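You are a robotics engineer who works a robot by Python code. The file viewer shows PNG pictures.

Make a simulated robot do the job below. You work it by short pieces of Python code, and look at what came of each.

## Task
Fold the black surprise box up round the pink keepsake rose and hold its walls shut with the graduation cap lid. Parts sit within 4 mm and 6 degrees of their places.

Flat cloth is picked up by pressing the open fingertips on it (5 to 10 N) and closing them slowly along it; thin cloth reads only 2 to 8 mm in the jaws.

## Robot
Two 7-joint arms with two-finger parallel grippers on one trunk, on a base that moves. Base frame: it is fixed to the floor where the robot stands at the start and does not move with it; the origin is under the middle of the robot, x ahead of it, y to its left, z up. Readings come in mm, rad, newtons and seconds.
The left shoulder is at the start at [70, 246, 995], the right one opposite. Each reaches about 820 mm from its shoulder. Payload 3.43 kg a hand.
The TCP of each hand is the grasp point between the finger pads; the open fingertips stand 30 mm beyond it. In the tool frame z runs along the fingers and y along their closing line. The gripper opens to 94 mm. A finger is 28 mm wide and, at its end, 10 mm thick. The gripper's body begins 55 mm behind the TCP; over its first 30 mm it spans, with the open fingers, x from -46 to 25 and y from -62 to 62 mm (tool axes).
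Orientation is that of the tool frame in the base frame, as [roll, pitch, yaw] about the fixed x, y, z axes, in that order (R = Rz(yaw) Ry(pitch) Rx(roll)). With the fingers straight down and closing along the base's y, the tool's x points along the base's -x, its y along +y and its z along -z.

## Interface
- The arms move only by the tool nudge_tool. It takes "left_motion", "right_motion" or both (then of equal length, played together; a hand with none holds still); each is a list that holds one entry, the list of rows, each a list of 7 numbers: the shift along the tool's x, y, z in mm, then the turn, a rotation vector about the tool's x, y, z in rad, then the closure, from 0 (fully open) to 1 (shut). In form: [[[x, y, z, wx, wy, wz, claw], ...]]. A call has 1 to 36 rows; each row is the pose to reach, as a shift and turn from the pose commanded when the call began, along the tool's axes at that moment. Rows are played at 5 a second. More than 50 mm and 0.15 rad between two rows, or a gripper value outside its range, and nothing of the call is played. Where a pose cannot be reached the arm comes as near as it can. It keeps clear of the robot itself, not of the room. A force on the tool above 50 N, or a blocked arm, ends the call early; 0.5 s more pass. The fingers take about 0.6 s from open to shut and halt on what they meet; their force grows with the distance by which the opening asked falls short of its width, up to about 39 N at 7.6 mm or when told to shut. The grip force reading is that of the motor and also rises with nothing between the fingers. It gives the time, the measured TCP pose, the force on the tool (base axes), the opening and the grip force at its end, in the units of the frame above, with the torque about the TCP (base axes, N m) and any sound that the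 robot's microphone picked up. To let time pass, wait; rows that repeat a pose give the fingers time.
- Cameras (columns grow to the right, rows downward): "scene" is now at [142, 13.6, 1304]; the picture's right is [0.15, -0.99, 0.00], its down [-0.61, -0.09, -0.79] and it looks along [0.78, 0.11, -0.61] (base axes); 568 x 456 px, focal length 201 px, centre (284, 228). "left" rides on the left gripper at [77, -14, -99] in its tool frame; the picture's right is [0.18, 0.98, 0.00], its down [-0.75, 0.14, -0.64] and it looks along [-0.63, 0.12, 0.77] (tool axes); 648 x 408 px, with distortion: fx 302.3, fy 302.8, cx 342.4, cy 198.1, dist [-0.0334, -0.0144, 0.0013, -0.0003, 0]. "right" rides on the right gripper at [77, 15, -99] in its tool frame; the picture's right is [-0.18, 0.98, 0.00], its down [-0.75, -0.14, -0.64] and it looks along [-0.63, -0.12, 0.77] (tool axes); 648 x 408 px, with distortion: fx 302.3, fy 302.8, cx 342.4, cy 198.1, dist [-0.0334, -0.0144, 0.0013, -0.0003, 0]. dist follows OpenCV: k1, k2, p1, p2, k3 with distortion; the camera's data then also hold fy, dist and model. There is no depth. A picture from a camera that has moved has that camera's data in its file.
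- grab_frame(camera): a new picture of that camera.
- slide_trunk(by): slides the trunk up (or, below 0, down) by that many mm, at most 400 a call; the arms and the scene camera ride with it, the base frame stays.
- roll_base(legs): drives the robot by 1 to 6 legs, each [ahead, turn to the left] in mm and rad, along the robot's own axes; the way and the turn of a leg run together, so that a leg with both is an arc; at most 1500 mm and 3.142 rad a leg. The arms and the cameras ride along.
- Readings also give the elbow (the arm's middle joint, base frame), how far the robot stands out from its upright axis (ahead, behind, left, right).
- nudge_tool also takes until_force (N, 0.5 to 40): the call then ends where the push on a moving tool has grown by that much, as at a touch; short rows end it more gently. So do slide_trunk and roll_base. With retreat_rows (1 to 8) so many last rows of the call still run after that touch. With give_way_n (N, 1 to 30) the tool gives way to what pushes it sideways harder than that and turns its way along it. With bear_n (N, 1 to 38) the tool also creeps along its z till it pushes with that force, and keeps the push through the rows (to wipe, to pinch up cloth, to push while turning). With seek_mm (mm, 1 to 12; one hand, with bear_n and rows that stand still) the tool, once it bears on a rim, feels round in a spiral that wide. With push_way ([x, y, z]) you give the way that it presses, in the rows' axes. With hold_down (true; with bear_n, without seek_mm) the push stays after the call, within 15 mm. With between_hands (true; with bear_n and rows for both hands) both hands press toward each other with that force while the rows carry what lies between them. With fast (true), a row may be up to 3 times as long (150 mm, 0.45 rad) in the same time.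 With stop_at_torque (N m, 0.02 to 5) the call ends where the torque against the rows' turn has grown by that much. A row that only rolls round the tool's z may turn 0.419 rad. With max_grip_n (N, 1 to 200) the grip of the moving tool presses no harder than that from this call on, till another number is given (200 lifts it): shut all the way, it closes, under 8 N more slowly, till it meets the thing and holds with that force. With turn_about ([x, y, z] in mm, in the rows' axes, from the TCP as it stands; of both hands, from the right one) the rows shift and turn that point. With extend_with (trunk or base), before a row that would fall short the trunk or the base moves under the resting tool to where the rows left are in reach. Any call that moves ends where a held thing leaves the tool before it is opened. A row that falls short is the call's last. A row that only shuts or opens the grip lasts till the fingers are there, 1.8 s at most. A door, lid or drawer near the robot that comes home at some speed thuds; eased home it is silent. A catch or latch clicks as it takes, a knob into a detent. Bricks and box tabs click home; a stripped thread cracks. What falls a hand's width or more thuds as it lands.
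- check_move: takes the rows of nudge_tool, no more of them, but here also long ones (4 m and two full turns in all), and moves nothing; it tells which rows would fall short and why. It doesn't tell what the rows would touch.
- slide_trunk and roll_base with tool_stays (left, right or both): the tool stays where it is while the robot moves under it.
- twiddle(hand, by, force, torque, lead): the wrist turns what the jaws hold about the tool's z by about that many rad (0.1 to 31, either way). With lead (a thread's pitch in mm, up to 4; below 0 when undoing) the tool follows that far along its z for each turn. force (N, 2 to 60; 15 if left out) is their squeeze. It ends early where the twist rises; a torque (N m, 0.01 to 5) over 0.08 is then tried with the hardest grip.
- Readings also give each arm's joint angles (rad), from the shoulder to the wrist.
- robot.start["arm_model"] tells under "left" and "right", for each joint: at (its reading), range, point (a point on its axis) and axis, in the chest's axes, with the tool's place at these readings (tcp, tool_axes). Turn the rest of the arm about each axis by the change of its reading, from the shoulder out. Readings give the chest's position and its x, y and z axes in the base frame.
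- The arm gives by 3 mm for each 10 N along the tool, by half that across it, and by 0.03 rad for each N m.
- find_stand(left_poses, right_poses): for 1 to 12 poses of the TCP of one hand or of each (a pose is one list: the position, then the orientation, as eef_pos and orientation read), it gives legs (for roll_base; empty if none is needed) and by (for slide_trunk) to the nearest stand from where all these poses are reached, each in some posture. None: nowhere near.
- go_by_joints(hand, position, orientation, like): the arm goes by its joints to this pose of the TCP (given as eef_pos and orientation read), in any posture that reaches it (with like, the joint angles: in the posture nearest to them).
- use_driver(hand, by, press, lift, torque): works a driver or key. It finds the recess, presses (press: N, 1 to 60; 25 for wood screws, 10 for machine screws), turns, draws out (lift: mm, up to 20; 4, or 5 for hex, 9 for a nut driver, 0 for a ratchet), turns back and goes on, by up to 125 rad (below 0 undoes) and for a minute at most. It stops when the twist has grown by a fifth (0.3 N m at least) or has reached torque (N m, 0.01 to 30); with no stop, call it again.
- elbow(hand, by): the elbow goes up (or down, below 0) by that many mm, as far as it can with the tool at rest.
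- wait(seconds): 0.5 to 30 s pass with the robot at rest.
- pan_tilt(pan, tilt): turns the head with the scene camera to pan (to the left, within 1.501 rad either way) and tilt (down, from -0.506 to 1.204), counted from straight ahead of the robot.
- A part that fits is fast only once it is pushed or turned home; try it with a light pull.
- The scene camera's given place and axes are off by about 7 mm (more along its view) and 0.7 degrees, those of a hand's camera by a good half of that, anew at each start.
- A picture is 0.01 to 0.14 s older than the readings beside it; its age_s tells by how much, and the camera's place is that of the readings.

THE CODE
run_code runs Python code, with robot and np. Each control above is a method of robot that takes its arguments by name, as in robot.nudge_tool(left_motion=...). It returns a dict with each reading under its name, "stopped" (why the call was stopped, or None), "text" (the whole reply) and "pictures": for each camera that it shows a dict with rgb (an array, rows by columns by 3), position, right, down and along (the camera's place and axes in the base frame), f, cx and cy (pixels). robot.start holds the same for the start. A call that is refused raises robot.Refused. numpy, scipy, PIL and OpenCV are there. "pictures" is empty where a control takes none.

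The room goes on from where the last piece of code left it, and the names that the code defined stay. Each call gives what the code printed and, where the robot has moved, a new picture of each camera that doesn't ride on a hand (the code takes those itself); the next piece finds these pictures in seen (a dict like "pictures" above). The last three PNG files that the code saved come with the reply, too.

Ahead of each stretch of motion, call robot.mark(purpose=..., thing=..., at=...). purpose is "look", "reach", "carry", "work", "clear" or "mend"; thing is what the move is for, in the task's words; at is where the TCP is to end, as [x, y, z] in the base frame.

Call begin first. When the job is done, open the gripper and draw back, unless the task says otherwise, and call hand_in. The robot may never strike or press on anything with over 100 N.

Request:
begin()

```text
The code runs in /workdir/runs/start0.
time_s: 0.0
left_eef_pos: [415.5, 569.2, 993.9]
left_orientation: [3.141, 0.002, 3.141]
left_contact_force: [0.0, 0.8, 0.1]
left_moment: [-0.01, 0.03, 0.0]
left_grip_width: 93.9
left_gripper_force: 0.0
left_joint angles: [2.805, 0.246, -0.74, 1.442, 0.503, -1.531, -0.339]
left_elbow: [180.4, 334.7, 1247.9]
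right_eef_pos: [387.4, -174.7, 1021.9]
right_orientation: [3.139, 0.002, -3.14]
right_contact_force: [-0.7, 0.1, 0.7]
right_moment: [-0.02, 0.01, -0.04]
right_grip_width: 93.9
right_gripper_force: 0.2
right_joint angles: [2.92, 0.656, 0.721, 1.991, -0.094, -1.759, 1.361]
right_elbow: [145.7, -404.5, 1223.6]
trunk travel left (down, up): [-575.0, 265.0]
robot x, y, heading: [1.3, 2.4, -0.0]
stands out: [468.0, 272.0, 631.0, 485.0]
chest position: [0.5, -0.4, 994.8]
chest axes: [[1.0, 0.0, -0.0001], [0.0, 1.0, -0.0001], [0.0001, 0.0001, 1.0]]
head pan, tilt: [0.147, 0.661]
at 0 s; pictures: scene
```

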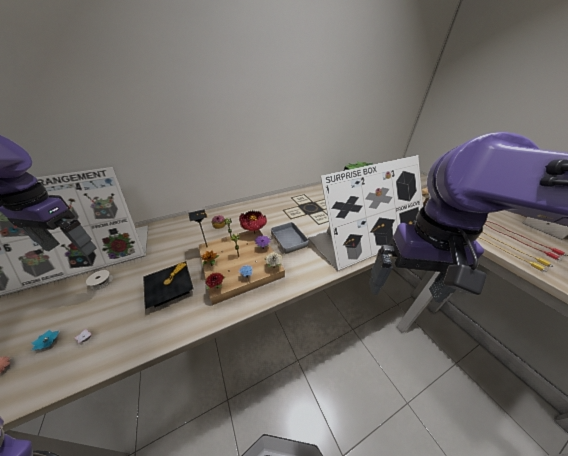

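```python
from PIL import Image
import cv2, json
print(robot.start.keys())
p=robot.start['pictures']['scene']
print({k:v for k,v in p.items() if k!='rgb'})
def save(p,name,scale=2,crop=None):
    a=p['rgb'] if isinstance(p,dict) else p
    if crop: a=a[crop[1]:crop[3],crop[0]:crop[2]]
    im=Image.fromarray(a.astype(np.uint8)); im=im.resize((int(im.width*scale),int(im.height*scale)),Image.LANCZOS); im.save(name)
save(p,'s0.png',4,(130,130,440,330))
l=robot.grab_frame(camera='left'); r=robot.grab_frame(camera='right')
print(l['text'])
save(l['pictures']['left'],'l0.png',2); save(r['pictures']['right'],'r0.png',2)
print(robot.start['arm_model'])
```

```text
dict_keys(['stopped', 'text', 'time_s', 'left_eef_pos', 'left_orientation', 'left_contact_force', 'left_moment', 'left_grip_width', 'left_gripper_force', 'left_joint angles', 'left_elbow', 'right_eef_pos', 'right_orientation', 'right_contact_force', 'right_moment', 'right_grip_width', 'right_gripper_force', 'right_joint angles', 'right_elbow', 'trunk travel left (down, up)', 'robot x, y, heading', 'stands out', 'chest position', 'chest axes', 'head pan, tilt', 'pictures', 'arm_model'])
{'position': array([ 142. ,   13.6, 1304. ]), 'right': array([ 1.453e-01, -9.894e-01,  1.000e-04]), 'down': array([-0.6077, -0.0893, -0.7891]), 'along': array([ 0.7808,  0.1146, -0.6142]), 'f': 200.9, 'cx': 284.0, 'cy': 228.0, 'age_s': 0.038}
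taken
{'left': {'at': [2.80509, 0.24662, -0.73932, 1.44164, 0.50283, -1.53118, -0.3379], 'range': [[-1.15192, 2.96706], [-0.40143, 2.56563], [-2.56563, 2.56563], [0.03491, 2.51327], [-2.86234, 2.86234], [-2.86234, 2.86234], [-3.00197, 3.00197]], 'point': [[69.9, 177.0, 0.1], [69.9, 246.2, 0.1], [97.7, 267.4, 79.6], [181.7, 336.2, 253.3], [261.3, 413.6, 252.0], [415.7, 568.2, 188.8], [415.8, 568.2, 133.8]], 'axis': [[0.0, -1.0, -0.0001], [-0.9439, 0.0, 0.3301], [-0.3201, -0.2441, -0.9154], [-0.6956, 0.7166, 0.0522], [-0.679, -0.6794, 0.278], [0.2861, -0.8176, 0.4996], [-0.0015, -0.0012, 1.0]], 'slides': [False, False, False, False, False, False, False], 'tcp': [416.0, 568.4, -1.2], 'tool_axes': [[-1.0, 0.0003, -0.0015], [0.0003, 1.0, 0.0012], [0.0015, 0.0012, -1.0]]}, 'right': {'at': [2.92011, 0.65642, 0.721, 1.99177, -0.09425, -1.75964, 1.36188], 'range': [[-1.15192, 2.96706], [-0.40143, 2.56563], [-2.56563, 2.56563], [0.03491, 2.51327], [-2.86234, 2.86234], [-2.86234, 2.86234], [-3.00197, 3.00197]], 'point': [[69.9, -177.2, 0.1], [69.9, -246.4, 0.1], [85.0, -299.4, 67.2], [144.6, -407.6, 230.6], [231.9, -340.0, 242.7], [386.2, -174.7, 218.3], [386.3, -174.6, 163.3]], 'axis': [[0.0, -1.0, -0.0001], [0.9756, 0.0, -0.2196], [0.174, -0.6103, 0.7728], [-0.5434, 0.595, 0.5922], [0.6785, 0.7267, -0.1076], [0.8481, -0.1774, -0.4992], [0.0014, 0.0013, -1.0]], 'slides': [False, False, False, False, False, False, False], 'tcp': [386.5, -174.4, 28.3], 'tool_axes': [[-1.0, -0.0017, -0.0014], [-0.0017, 1.0, 0.0013], [0.0014, 0.0013, -1.0]]}}
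at 0 s; pictures: s0.png, l0.png, r0.png
```

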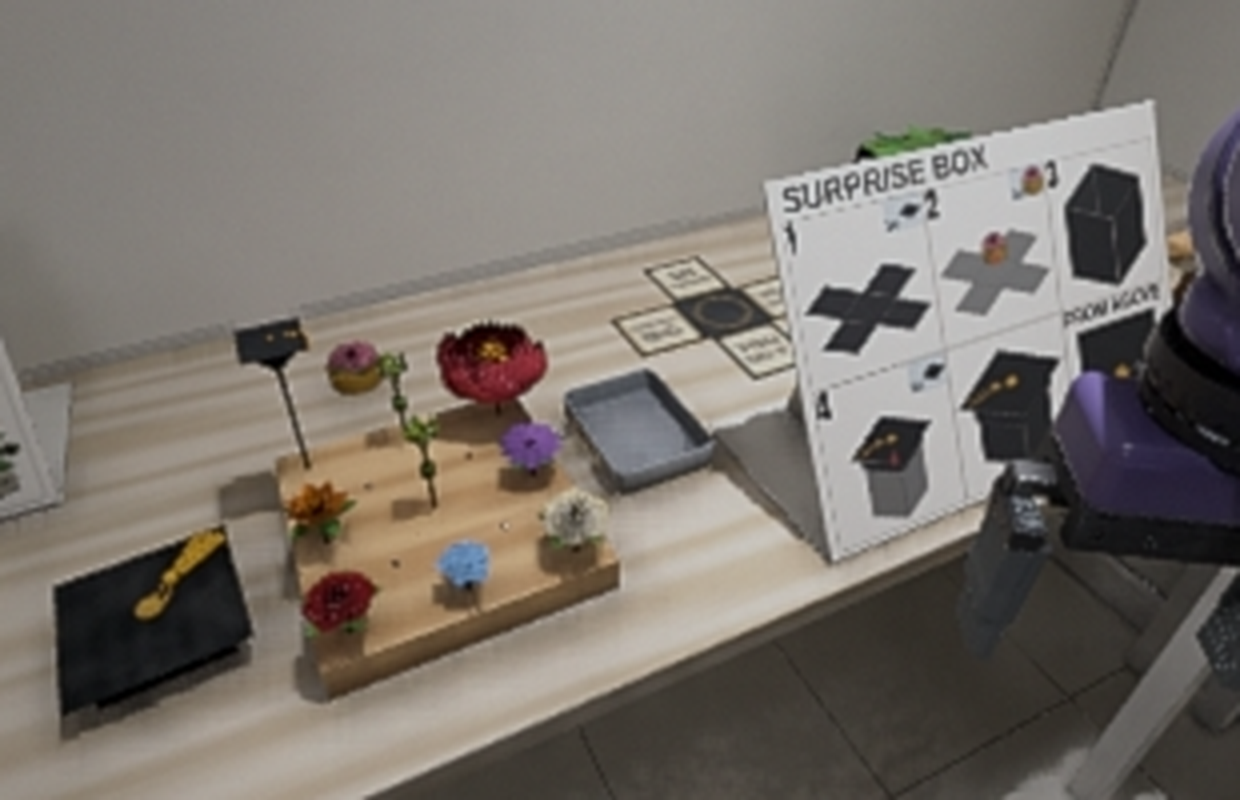

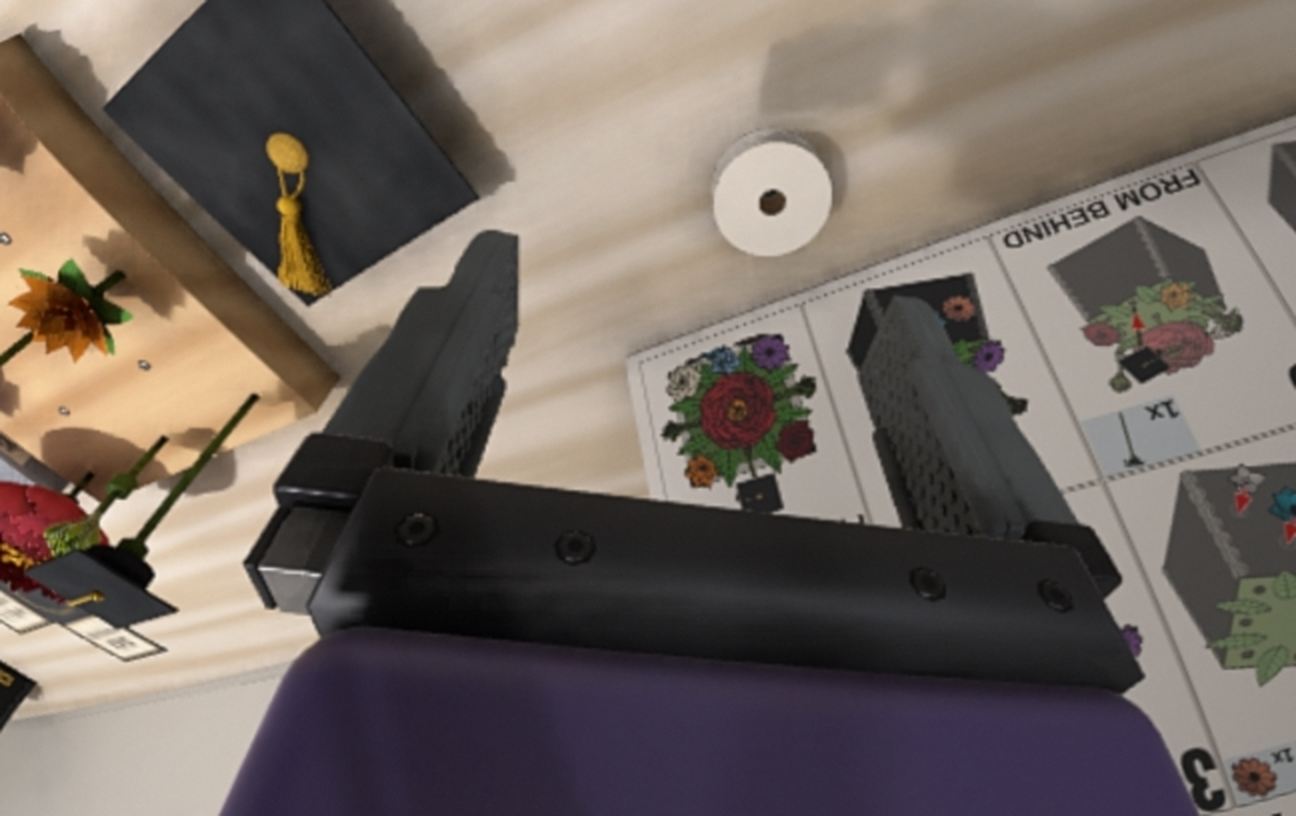

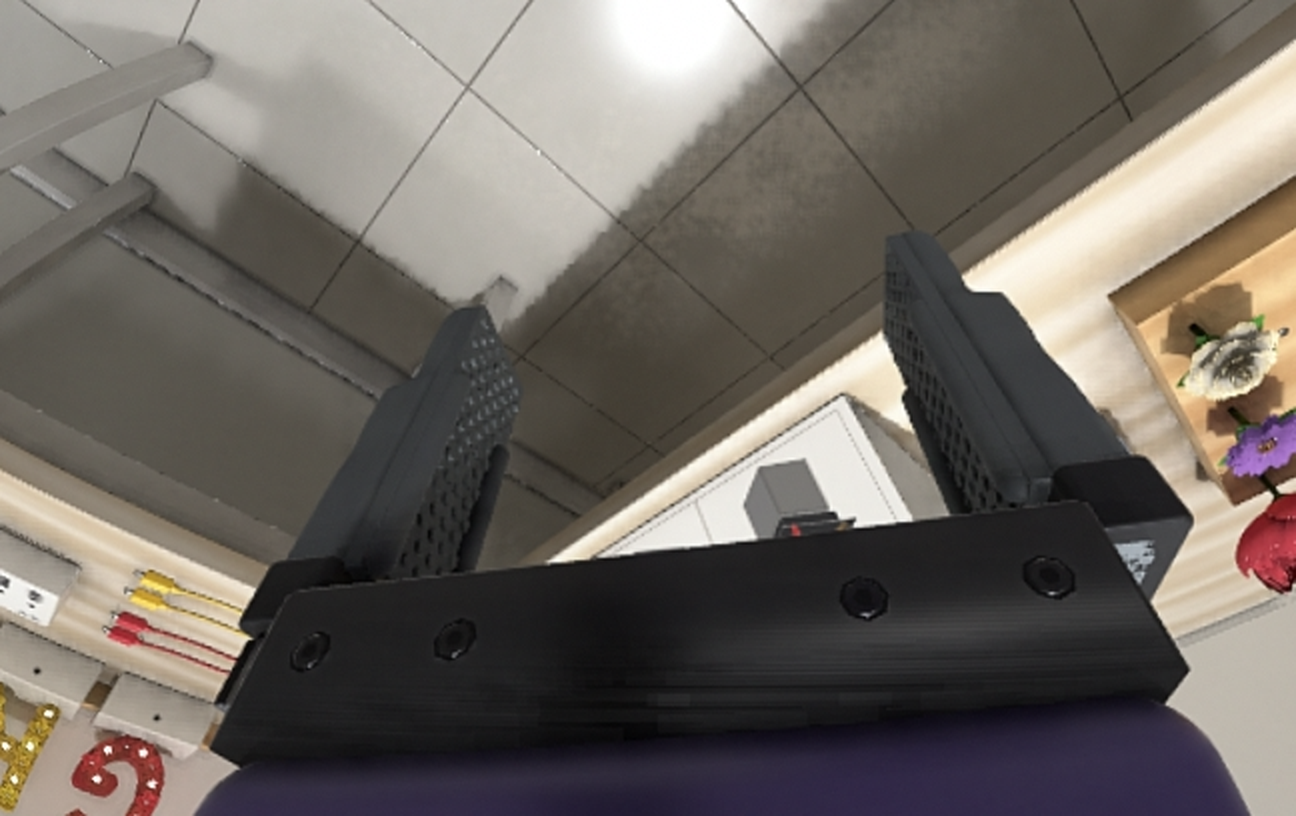

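```python
from scipy.spatial.transform import Rotation as Rot
def ray(p,u,v):
    if 'dist' in p and p['dist'] is not None:
        K=np.array([[p['f'],0,p['cx']],[0,p.get('fy',p['f']),p['cy']],[0,0,1]])
        x,y=cv2.undistortPoints(np.array([[[u,v]]],float),K,np.array(p['dist'],float))[0,0]
    else:
        x=(u-p['cx'])/p['f']; y=(v-p['cy'])/p['f']
    d=np.array(p['along'])+x*np.array(p['right'])+y*np.array(p['down'])
    return np.array(p['position'],float), d/np.linalg.norm(d)
def onz(p,u,v,z):
    o,d=ray(p,u,v); return o+d*(z-o[2])/d[2]
def tri(*obs):
    A=np.zeros((3,3)); b=np.zeros(3); rs=[ray(*o) for o in obs]
    for o,d in rs:
        M=np.eye(3)-np.outer(d,d); A+=M; b+=M@o
    X=np.linalg.solve(A,b)
    return X.round(1),[round(float(np.linalg.norm(np.cross(X-o,d))),1) for o,d in rs]
def proj(p,X):
    X=np.atleast_2d(X).astype(float)-np.array(p['position'])
    c=np.stack([X@np.array(p['right']),X@np.array(p['down']),X@np.array(p['along'])],1)
    K=np.array([[p['f'],0,p['cx']],[0,p.get('fy',p['f']),p['cy']],[0,0,1]])
    dist=np.array(p['dist'],float) if p.get('dist') is not None else np.zeros(5)
    return cv2.projectPoints(c,np.zeros(3),np.zeros(3),K,dist)[0][:,0]
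S0=p; L0=l['pictures']['left']; R0=r['pictures']['right']
print({k:v for k,v in L0.items() if k!='rgb'})
sc=lambda x,y:(S0,130+x/4-.5,130+y/4-.5)
lc=lambda x,y:(L0,x/2-.5,y/2-.5)
print('cap c',tri(sc(222,526),lc(310,303)),tri(sc(252,637),lc(105,108)),tri(sc(55,585),lc(478,198)),'btn',tri(sc(150,607),lc(287,153)))
print('spool',tri((S0,97,277),lc(772,202)))
print('block',tri(sc(277,460),lc(318,410)))
print('board corner',tri(sc(833,562),(R0,845/2,394/2)))
print('block corner', tri(sc(620,590),(R0,1108/2,296/2)))
save(S0,'s0.png',8,(270,185,350,250))
save(S0,'s1.png',8,(315,150,430,275))
```

```text
{'position': array([ 337.8,  554.2, 1090.9]), 'right': array([-0.1826,  0.9832,  0.001 ]), 'down': array([0.7524, 0.1391, 0.6438]), 'along': array([ 0.6329,  0.1183, -0.7651]), 'f': 302.3, 'cx': 342.4, 'cy': 198.1, 'fy': 302.8, 'dist': array([-0.0334, -0.0144,  0.0013, -0.0003,  0.    ]), 'model': 'radial', 'age_s': 0.037}
cap c (array([533.2, 392. , 824. ]), [1.6, 1.6]) (array([442.8, 317.7, 822.4]), [0.9, 0.9]) (array([459.1, 481.5, 826.8]), [0.9, 0.9]) btn (array([451.3, 399.6, 827.5]), [0.3, 0.3])
spool (array([435.7, 612.1, 827.7]), [0.1, 0.1])
block (array([608.7, 382.6, 826.8]), [2.5, 2.5])
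board corner (array([600.9, -98. , 789.7]), [1.3, 1.3])
block corner (array([549. ,  71.6, 788.5]), [2.0, 2.0])
at 0 s; pictures: s0.png, s1.png
```

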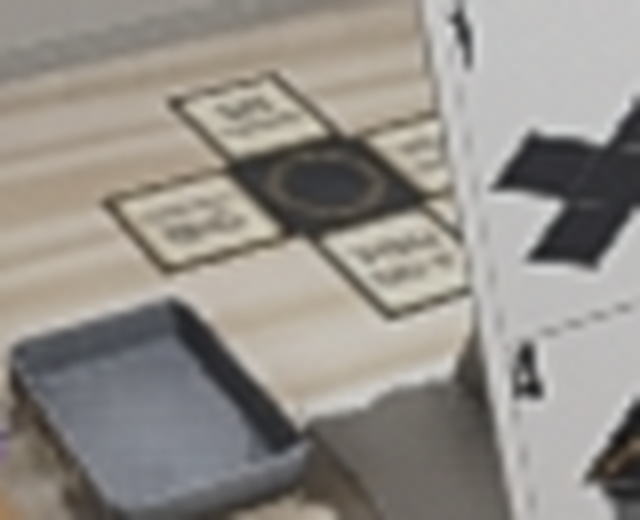

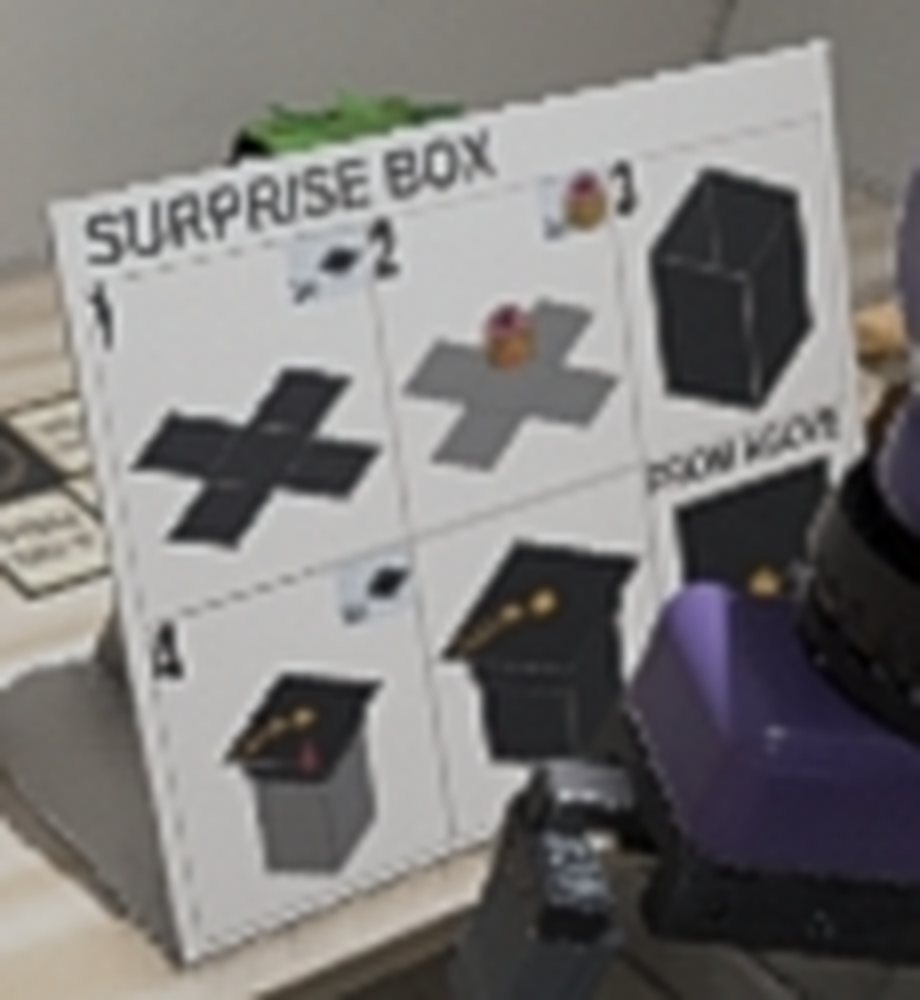

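```python
ZT=789
f8=lambda x,y:(S0,270+x/8-.5,185+y/8-.5)
for n,q in dict(c1=(228,165),c2=(345,135),c3=(422,200),c4=(298,238),L1=(104,203),L2=(165,272),F1=(170,102),F2=(275,72),N1=(392,317),ctr=(323,182)).items():
    print(n,onz(*f8(*q),ZT).round(0))
print('rose',onz(*sc(356,380),ZT+8).round(0))
print('edge',[onz(S0,*q,ZT).round(0) for q in [(10,424),(150,360),(222,329),(340,277)]])
print('back',[onz(S0,*q,ZT).round(0) for q in [(140,224),(230,205),(315,185)]])
print('tray',[onz(*sc(*q),ZT+20).round(0) for q in [(566,395),(648,370),(714,440),(622,478)]])
g=lambda x,y:(S0,315+x/8-.5,150+y/8-.5)
print('board',onz(*g(188,962),ZT), onz(*g(470,835),ZT))
for z in (950,980,1000,1020): print(z,onz(*g(48,205),z).round(0),onz(*g(826,40),z).round(0))
def topview(p,z,x0,x1,y0,y1,s=1.0,name=None):
    xs=np.arange(x1,x0,-1/s); ys=np.arange(y1,y0,-1/s)
    Y,X=np.meshgrid(ys,xs); P=np.stack([X.ravel(),Y.ravel(),np.full(X.size,z)],1)
    uv=proj(p,P).reshape(*X.shape,2).astype(np.float32)
    im=cv2.remap(p['rgb'],uv[...,0],uv[...,1],cv2.INTER_CUBIC)
    if name: Image.fromarray(im).save(name)
    return im
_=topview(S0,ZT,200,1300,-700,800,0.8,'t0.png')
```

```text
c1 [987.  68. 789.]
c2 [ 1.033e+03 -1.000e+00  7.890e+02]
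c3 [964. -49. 789.]
c4 [913.  22. 789.]
L1 [933. 137. 789.]
L2 [869.  93. 789.]
F1 [1059.  113.  789.]
F2 [1110.   48.  789.]
N1 [845. -32. 789.]
ctr [976.  10. 789.]
rose [770. 384. 797.]
edge [array([138., 526., 789.]), array([271., 339., 789.]), array([361., 205., 789.]), array([ 572., -103.,  789.])]
back [array([735., 724., 789.]), array([940., 398., 789.]), array([1221.,   -8.,  789.])]
tray [array([762., 157., 809.]), array([816.,  81., 809.]), array([715.,   7., 809.]), array([652.,  85., 809.])]
board [601.01443195 -98.84226537 789.        ] [ 693.9043691  -228.46644998  789.        ]
950 [984. -23. 950.] [1338. -543.  950.]
980 [913. -20. 980.] [1237. -496.  980.]
1000 [ 865.  -18. 1000.] [1169. -464. 1000.]
1020 [ 818.  -16. 1020.] [1102. -433. 1020.]
at 0 s; pictures: t0.png
```

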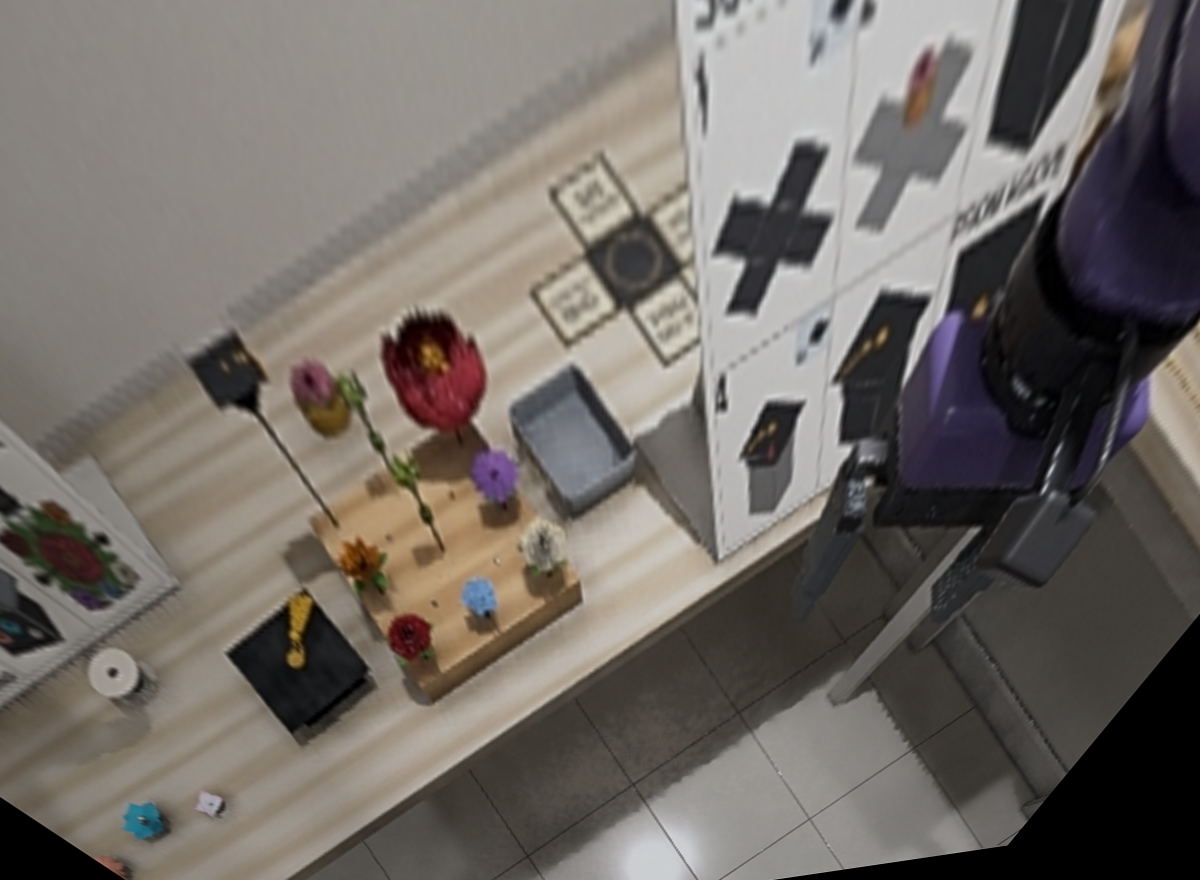

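```python
robot.mark(purpose="reach",thing="pink keepsake rose",at=[415,569,1194])
r=robot.slide_trunk(by=200)
print(r['text'])
S1=robot.grab_frame(camera='scene')['pictures']['scene']
L1=robot.grab_frame(camera='left')['pictures']['left']
R1=robot.grab_frame(camera='right')['pictures']['right']
robot.mark(purpose="look",thing="table edge and floor in front of the box",at=[415,569,1194])
r=robot.pan_tilt(pan=-0.2,tilt=1.15)
S2=robot.grab_frame(camera='scene')['pictures']['scene']
print({k:v for k,v in S2.items() if k!='rgb'})
save(S1,'a.png',2); save(S2,'b.png',2); save(L1,'c.png',2)
```

```text
time_s: 3.1
left_eef_pos: [416.3, 569.7, 1193.5]
left_orientation: [-3.14, 0.0, 3.141]
left_contact_force: [1.1, -0.3, -0.5]
left_moment: [0.01, 0.0, -0.01]
left_grip_width: 93.9
left_gripper_force: 0.1
left_joint angles: [2.806, 0.25, -0.738, 1.438, 0.501, -1.534, -0.335]
left_elbow: [184.0, 335.8, 1446.5]
right_eef_pos: [386.5, -173.7, 1222.0]
right_orientation: [3.139, 0.0, -3.14]
right_contact_force: [0.0, 0.2, -0.1]
right_moment: [-0.03, 0.01, -0.02]
right_grip_width: 93.9
right_gripper_force: 0.1
right_joint angles: [2.92, 0.656, 0.723, 1.99, -0.093, -1.763, 1.363]
right_elbow: [143.7, -404.3, 1425.8]
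trunk travel left (down, up): [-775.0, 65.0]
robot x, y, heading: [1.3, 2.4, -0.0]
stands out: [469.0, 272.0, 631.0, 484.0]
chest position: [0.8, -0.4, 1194.2]
chest axes: [[1.0, 0.0, -0.0003], [0.0, 1.0, -0.0002], [0.0003, 0.0002, 1.0]]
head pan, tilt: [0.147, 0.661]
{'position': array([ 111.8,  -12.3, 1463.9]), 'right': array([-1.980e-01, -9.802e-01,  1.000e-04]), 'down': array([-0.8952,  0.1808, -0.4073]), 'along': array([ 0.3992, -0.0807, -0.9133]), 'f': 200.9, 'cx': 284.0, 'cy': 228.0, 'age_s': 0.046}
at 4 s; pictures: scene, a.png, b.png, c.png
```

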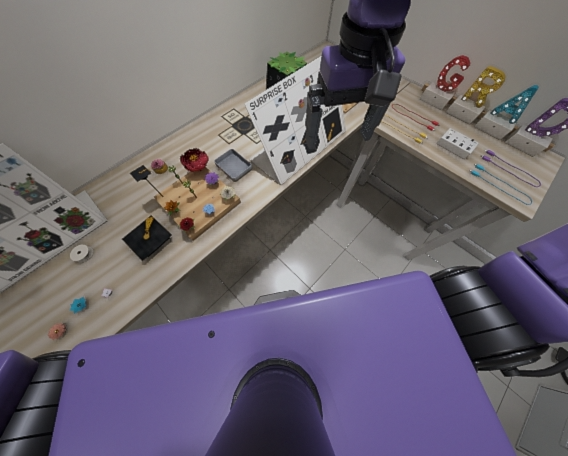

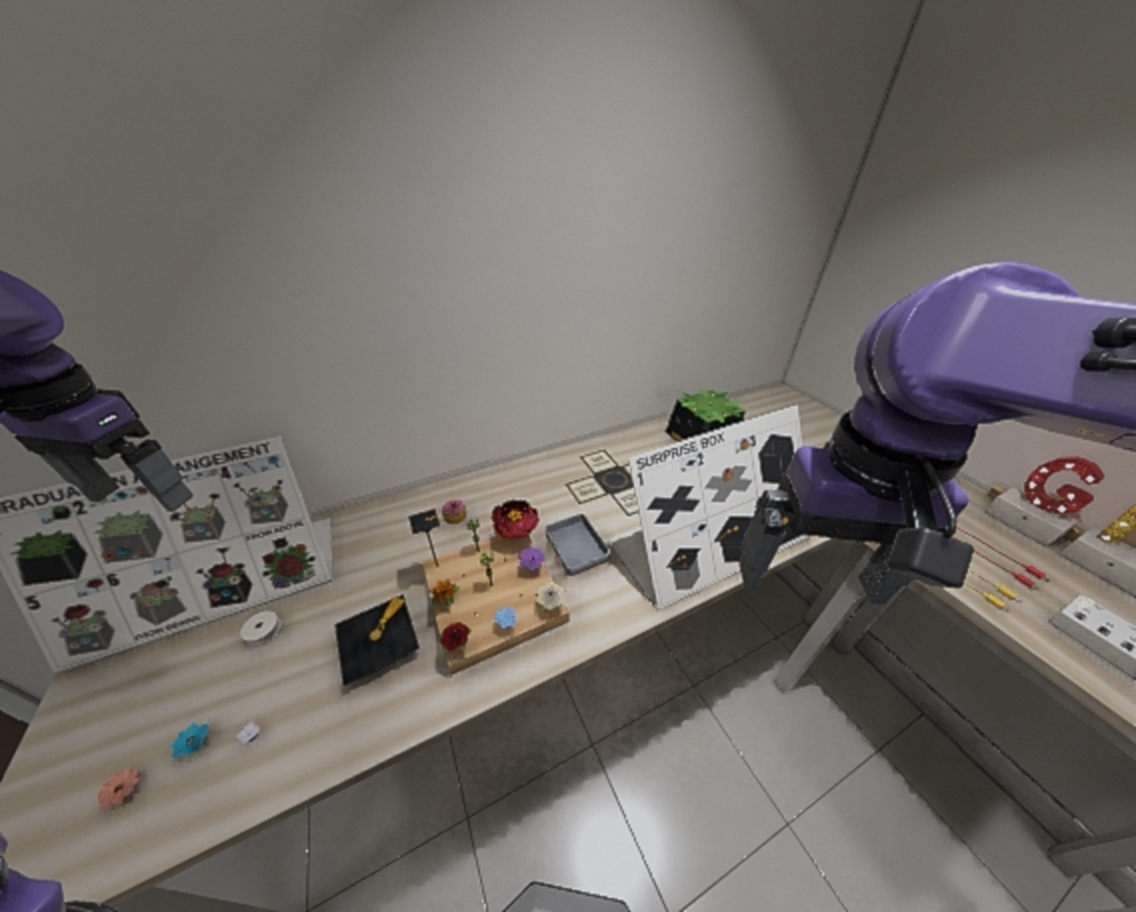

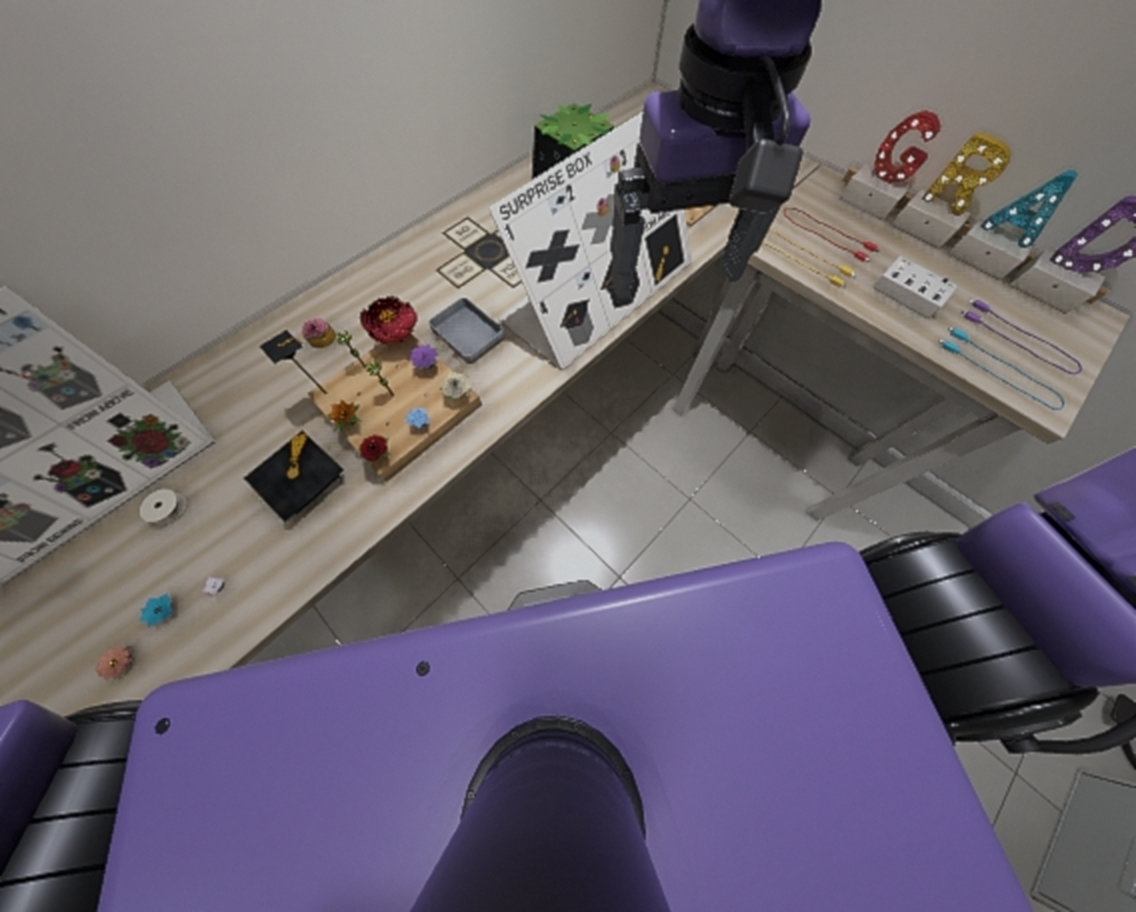

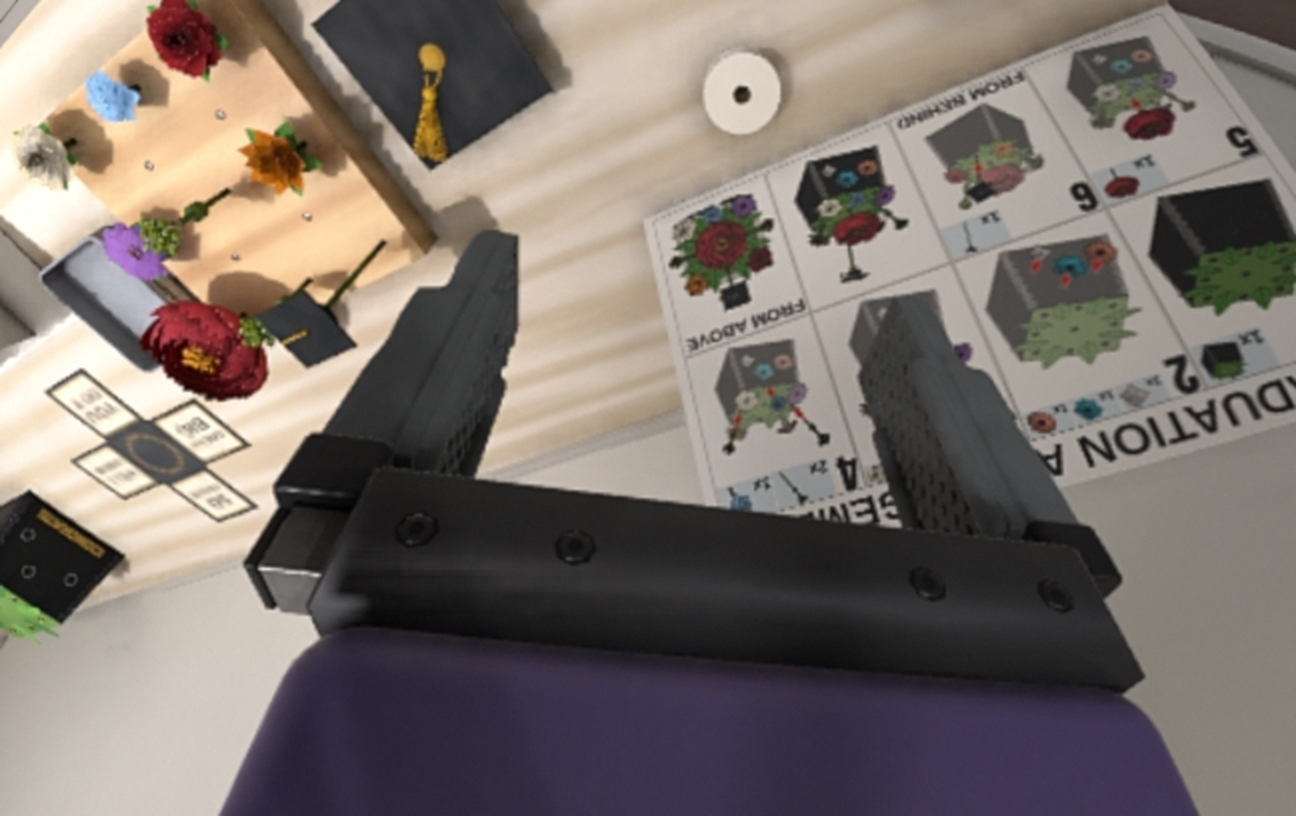

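```python
h=lambda P,x,y:(P,x/2-.25,y/2-.25)
UA=np.deg2rad(34.6); U=np.array([np.cos(UA),np.sin(UA),0]); V=np.array([-np.sin(UA),np.cos(UA),0]); Z=np.array([0,0,1.])
def uvz(X): X=np.array(X); return np.array([X@U,X@V,X[2]]).round(1)
def W(u,v,z): return u*U+v*V+z*Z
def T(n,*o):
    X,e=tri(*o); print(n,X,e,'uvz',uvz(X)); return X
T('box ctr',h(S1,613,480),h(L1,156,452),f8(323,182))
T('L2',h(S1,580,503),h(L1,195,398),f8(165,272))
T('L1',h(S1,566,485),h(L1,251,444),f8(104,203))
T('F1',h(S1,580,457),h(L1,257,507),f8(170,102))
T('F2',h(S1,604,450),h(L1,220,521),f8(275,72))
T('N1',h(S1,629,517),h(L1,81,369),f8(392,317))
for n,q in dict(N2=(46,387),R1=(73,461),R2=(124,499),L2=(195,398),L1=(251,444),F1=(257,507),F2=(220,521),N1=(81,369)).items(): print(n,uvz(onz(*h(L1,*q),ZT)))
T('minicap',h(S1,424,520),h(L1,303,327),sc(270,340))
T('bigred',h(S1,515,515),h(L1,200,360),sc(492,350))
T('bud',h(S1,474,524),h(L1,255,328),sc(392,362))
T('bud2',h(S1,487,558),h(L1,160,237),sc(420,430))
T('greenbox',h(S1,712,405),h(S2,575,122))
print('greenbox base',[uvz(onz(*h(L1,*q),ZT)) for q in [(30,492),(124,555)]])
T('board TL',h(S1,628,451),h(S2,490,204),g(48,205))
T('board TR',h(S1,798,406),g(826,40))
T('rose',h(S1,454,509),h(S2,317,328),sc(352,356))
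T('base front',h(S1,535,882),(S0,266,434.5))
print('chest',[onz(*h(S2,*q),z).round(0) for z in (1240,1260) for q in [(150,690),(855,545)]])
print('right table',[uvz(onz(*h(S2,*q),ZT)) for q in [(755,255),(1060,437)]],'legs',[uvz(onz(*h(S2,*q),0)) for q in [(682,412),(815,515)]])
print('edge',[uvz(onz(*h(S2,*q),ZT)) for q in [(232,664),(420,505),(570,378),(740,232)]])
print('edge',[uvz(onz(*h(S1,*q),ZT)) for q in [(80,890),(450,718),(700,605),(850,535)]])
save(L1,'a.png',8,(10,170,150,275)); save(S2,'b.png',8,(140,140,230,200)); save(L0,'c.png',6,(40,0,260,160))
```

```text
box ctr [957.8  12.2 794.9] [1.2, 4.5, 4.8] uvz [ 795.3 -533.8  794.9]
L2 [858.3  91.2 792.8] [2.3, 4.8, 2.9] uvz [ 758.3 -412.3  792.8]
L1 [923.  135.7 791.5] [0.9, 4.2, 3.6] uvz [ 836.8 -412.4  791.5]
F1 [1043.5  112.3  793.7] [1.4, 4.9, 3.7] uvz [ 922.7 -500.1  793.7]
F2 [1090.7   48.   792.2] [0.6, 6.4, 6.2] uvz [ 925.1 -579.8  792.2]
N1 [836.3 -32.1 790.5] [2.5, 1.8, 3.9] uvz [ 670.2 -501.3  790.5]
N2 [ 666.7 -569.7  789. ]
R1 [ 758.1 -661.3  789. ]
R2 [ 835.3 -663.6  789. ]
L2 [ 756.2 -410.4  789. ]
L1 [ 834.8 -409.3  789. ]
F1 [ 921.3 -499.1  789. ]
F2 [ 921.6 -573.3  789. ]
N1 [ 670.1 -500.1  789. ]
minicap [600.1 345.6 964.1] [2.3, 3.0, 0.8] uvz [690.2 -56.3 964.1]
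bigred [701.  208.  897.6] [0.7, 2.1, 2.4] uvz [ 695.1 -226.8  897.6]
bud [647.3 276.1 915.2] [1.9, 4.1, 2.7] uvz [ 689.6 -140.3  915.2]
bud2 [576.2 227.  911.7] [0.7, 0.4, 0.9] uvz [ 603.2 -140.3  911.7]
greenbox [1058.8 -216.2  986.8] [1.3, 1.3] uvz [ 748.8 -779.2  986.8]
greenbox base [array([ 768.1, -792.6,  789. ]), array([ 918.2, -790.1,  789. ])]
board TL [ 751.2  -12.1 1047. ] [3.2, 3.4, 1.1] uvz [ 611.5 -436.5 1047. ]
board TR [ 932.  -354.5 1070.2] [0.7, 0.7] uvz [ 565.9 -821.  1070.2]
rose [745.6 364.2 847.9] [1.3, 4.0, 2.7] uvz [ 820.5 -123.6  847.9]
base front [276.6 121.2 -46.2] [2.2, 2.2] uvz [296.5 -57.3 -46.2]
chest [array([ 128.,  191., 1240.]), array([ 125., -177., 1240.]), array([ 127.,  173., 1260.]), array([ 124., -163., 1260.])]
right table [array([ 339. , -973.2,  789. ]), array([-343. , -960.8,  789. ])] legs [array([  337.5, -1021.3,     0. ]), array([ -292.8, -1012. ,     0. ])]
edge [array([420.1, 303.5, 789. ]), array([416.1, -43.6, 789. ]), array([ 412.1, -416.9,  789. ]), array([  409.8, -1015.2,   789. ])]
edge [array([441.8, 434.3, 789. ]), array([428.3, -11.1, 789. ]), array([ 407.9, -496.6,  789. ]), array([ 394.4, -928. ,  789. ])]
at 4 s; pictures: a.png, b.png, c.png
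```

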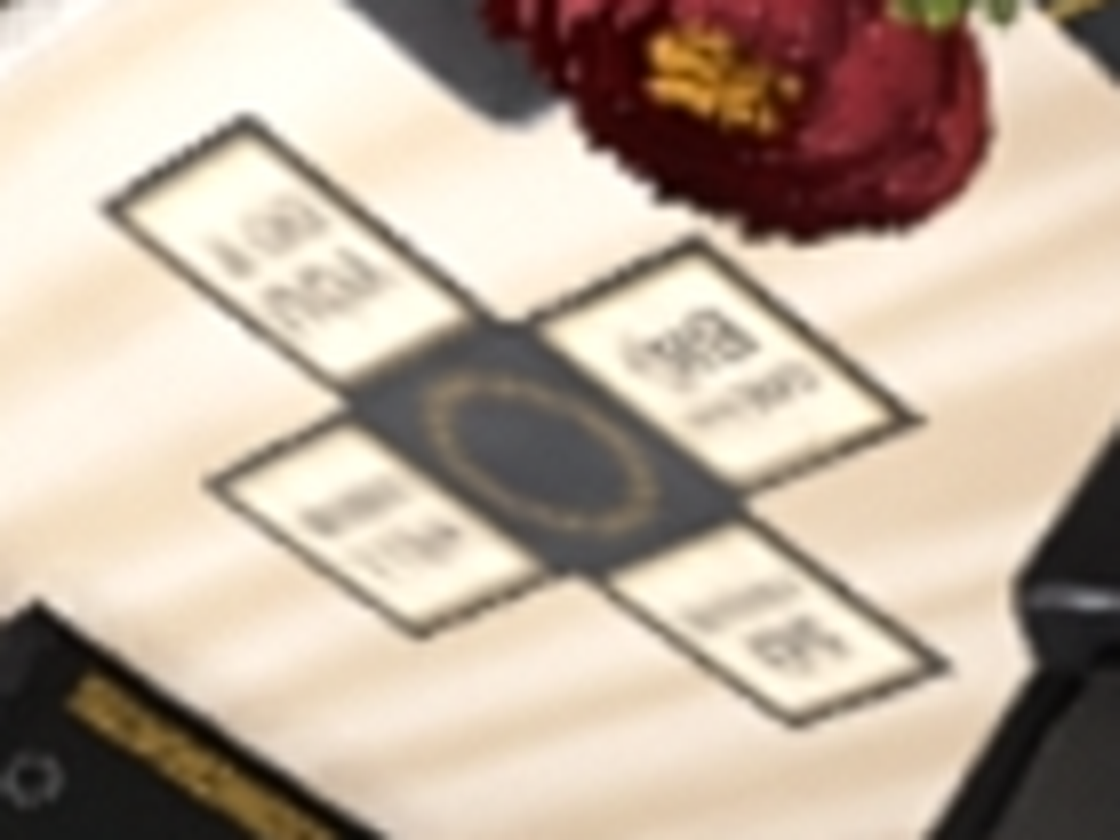

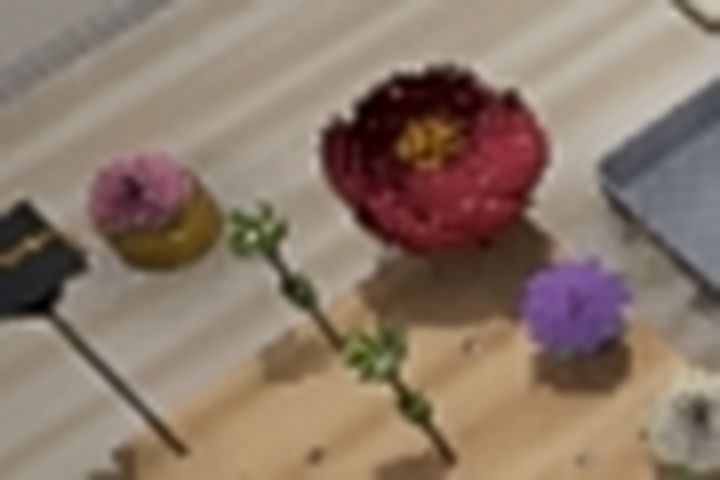

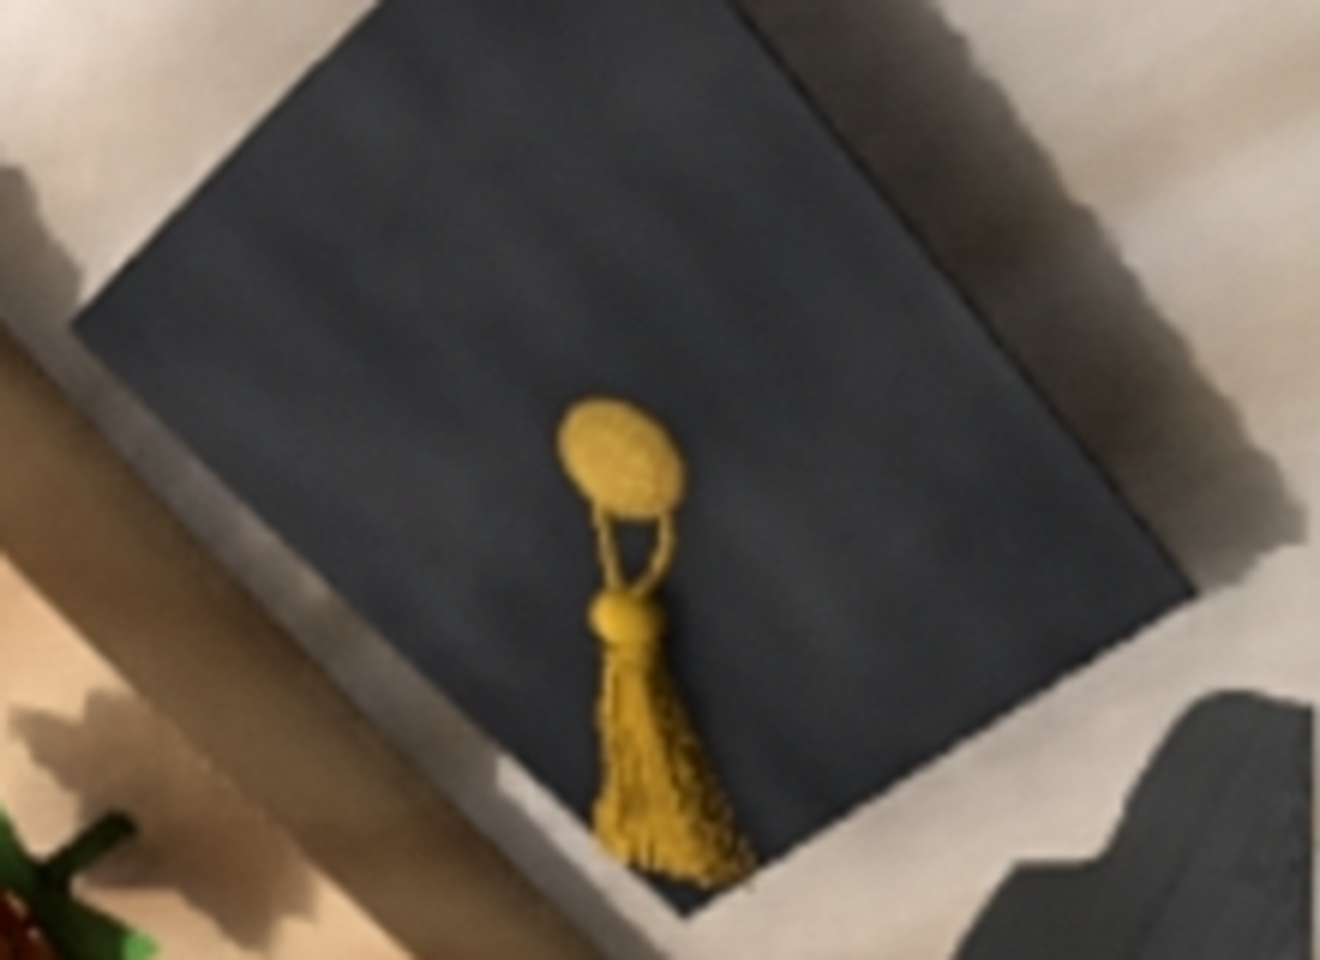

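```python
print('back edge',[uvz(onz(*h(L1,*q),ZT)) for q in [(490,477),(670,415),(100,603),(250,562)]])
robot.mark(purpose="reach",thing="pink keepsake rose",at=list(W(686,119,1194)))
r=robot.roll_base(legs=[[0,float(UA-np.pi/2)],[252,0],[200*np.pi/2,np.pi/2],[62,0]])
print(r['text'])
r=robot.pan_tilt(pan=0.0,tilt=0.8)
print(uvz([*r['robot x, y, heading'][:2],0]),np.rad2deg(r['robot x, y, heading'][2]))
S3=robot.grab_frame(camera='scene')['pictures']['scene']
L3=robot.grab_frame(camera='left')['pictures']['left']
R3=robot.grab_frame(camera='right')['pictures']['right']
save(S3,'a.png',2); save(L3,'b.png',2); save(R3,'c.png',2)
```

```text
back edge [array([ 997.9, -179.2,  789. ]), array([995.5,  65.2, 789. ]), array([ 989.2, -970.9,  789. ]), array([1006.2, -613.3,  789. ])]
time_s: 13.8
left_eef_pos: [492.8, 477.9, 1195.5]
left_orientation: [3.139, 0.004, -2.55]
left_contact_force: [-1.2, -0.1, -0.6]
left_moment: [0.01, -0.01, 0.02]
left_grip_width: 93.9
left_gripper_force: 0.1
left_joint angles: [2.806, 0.25, -0.737, 1.436, 0.501, -1.538, -0.332]
left_elbow: [428.7, 154.8, 1447.1]
right_eef_pos: [883.0, -155.0, 1224.1]
right_orientation: [3.14, 0.003, -2.547]
right_contact_force: [-0.6, -0.6, -0.3]
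right_moment: [-0.01, -0.02, 0.01]
right_grip_width: 93.9
right_gripper_force: 0.1
right_joint angles: [2.923, 0.654, 0.721, 1.99, -0.089, -1.763, 1.361]
right_elbow: [815.5, -481.1, 1426.0]
trunk travel left (down, up): [-774.0, 66.0]
robot x, y, heading: [470.2, -223.4, 0.592]
stands out: [465.0, 272.0, 630.0, 485.0]
chest position: [466.7, -226.4, 1193.6]
chest axes: [[0.8287, 0.5597, 0.0026], [-0.5597, 0.8287, 0.0003], [-0.0019, -0.0017, 1.0]]
head pan, tilt: [-0.199, 1.152]
cut short: leg 3
[ 260.2 -450.9    0. ] 33.91910147174473
at 15 s; pictures: scene, a.png, b.png, c.png
```

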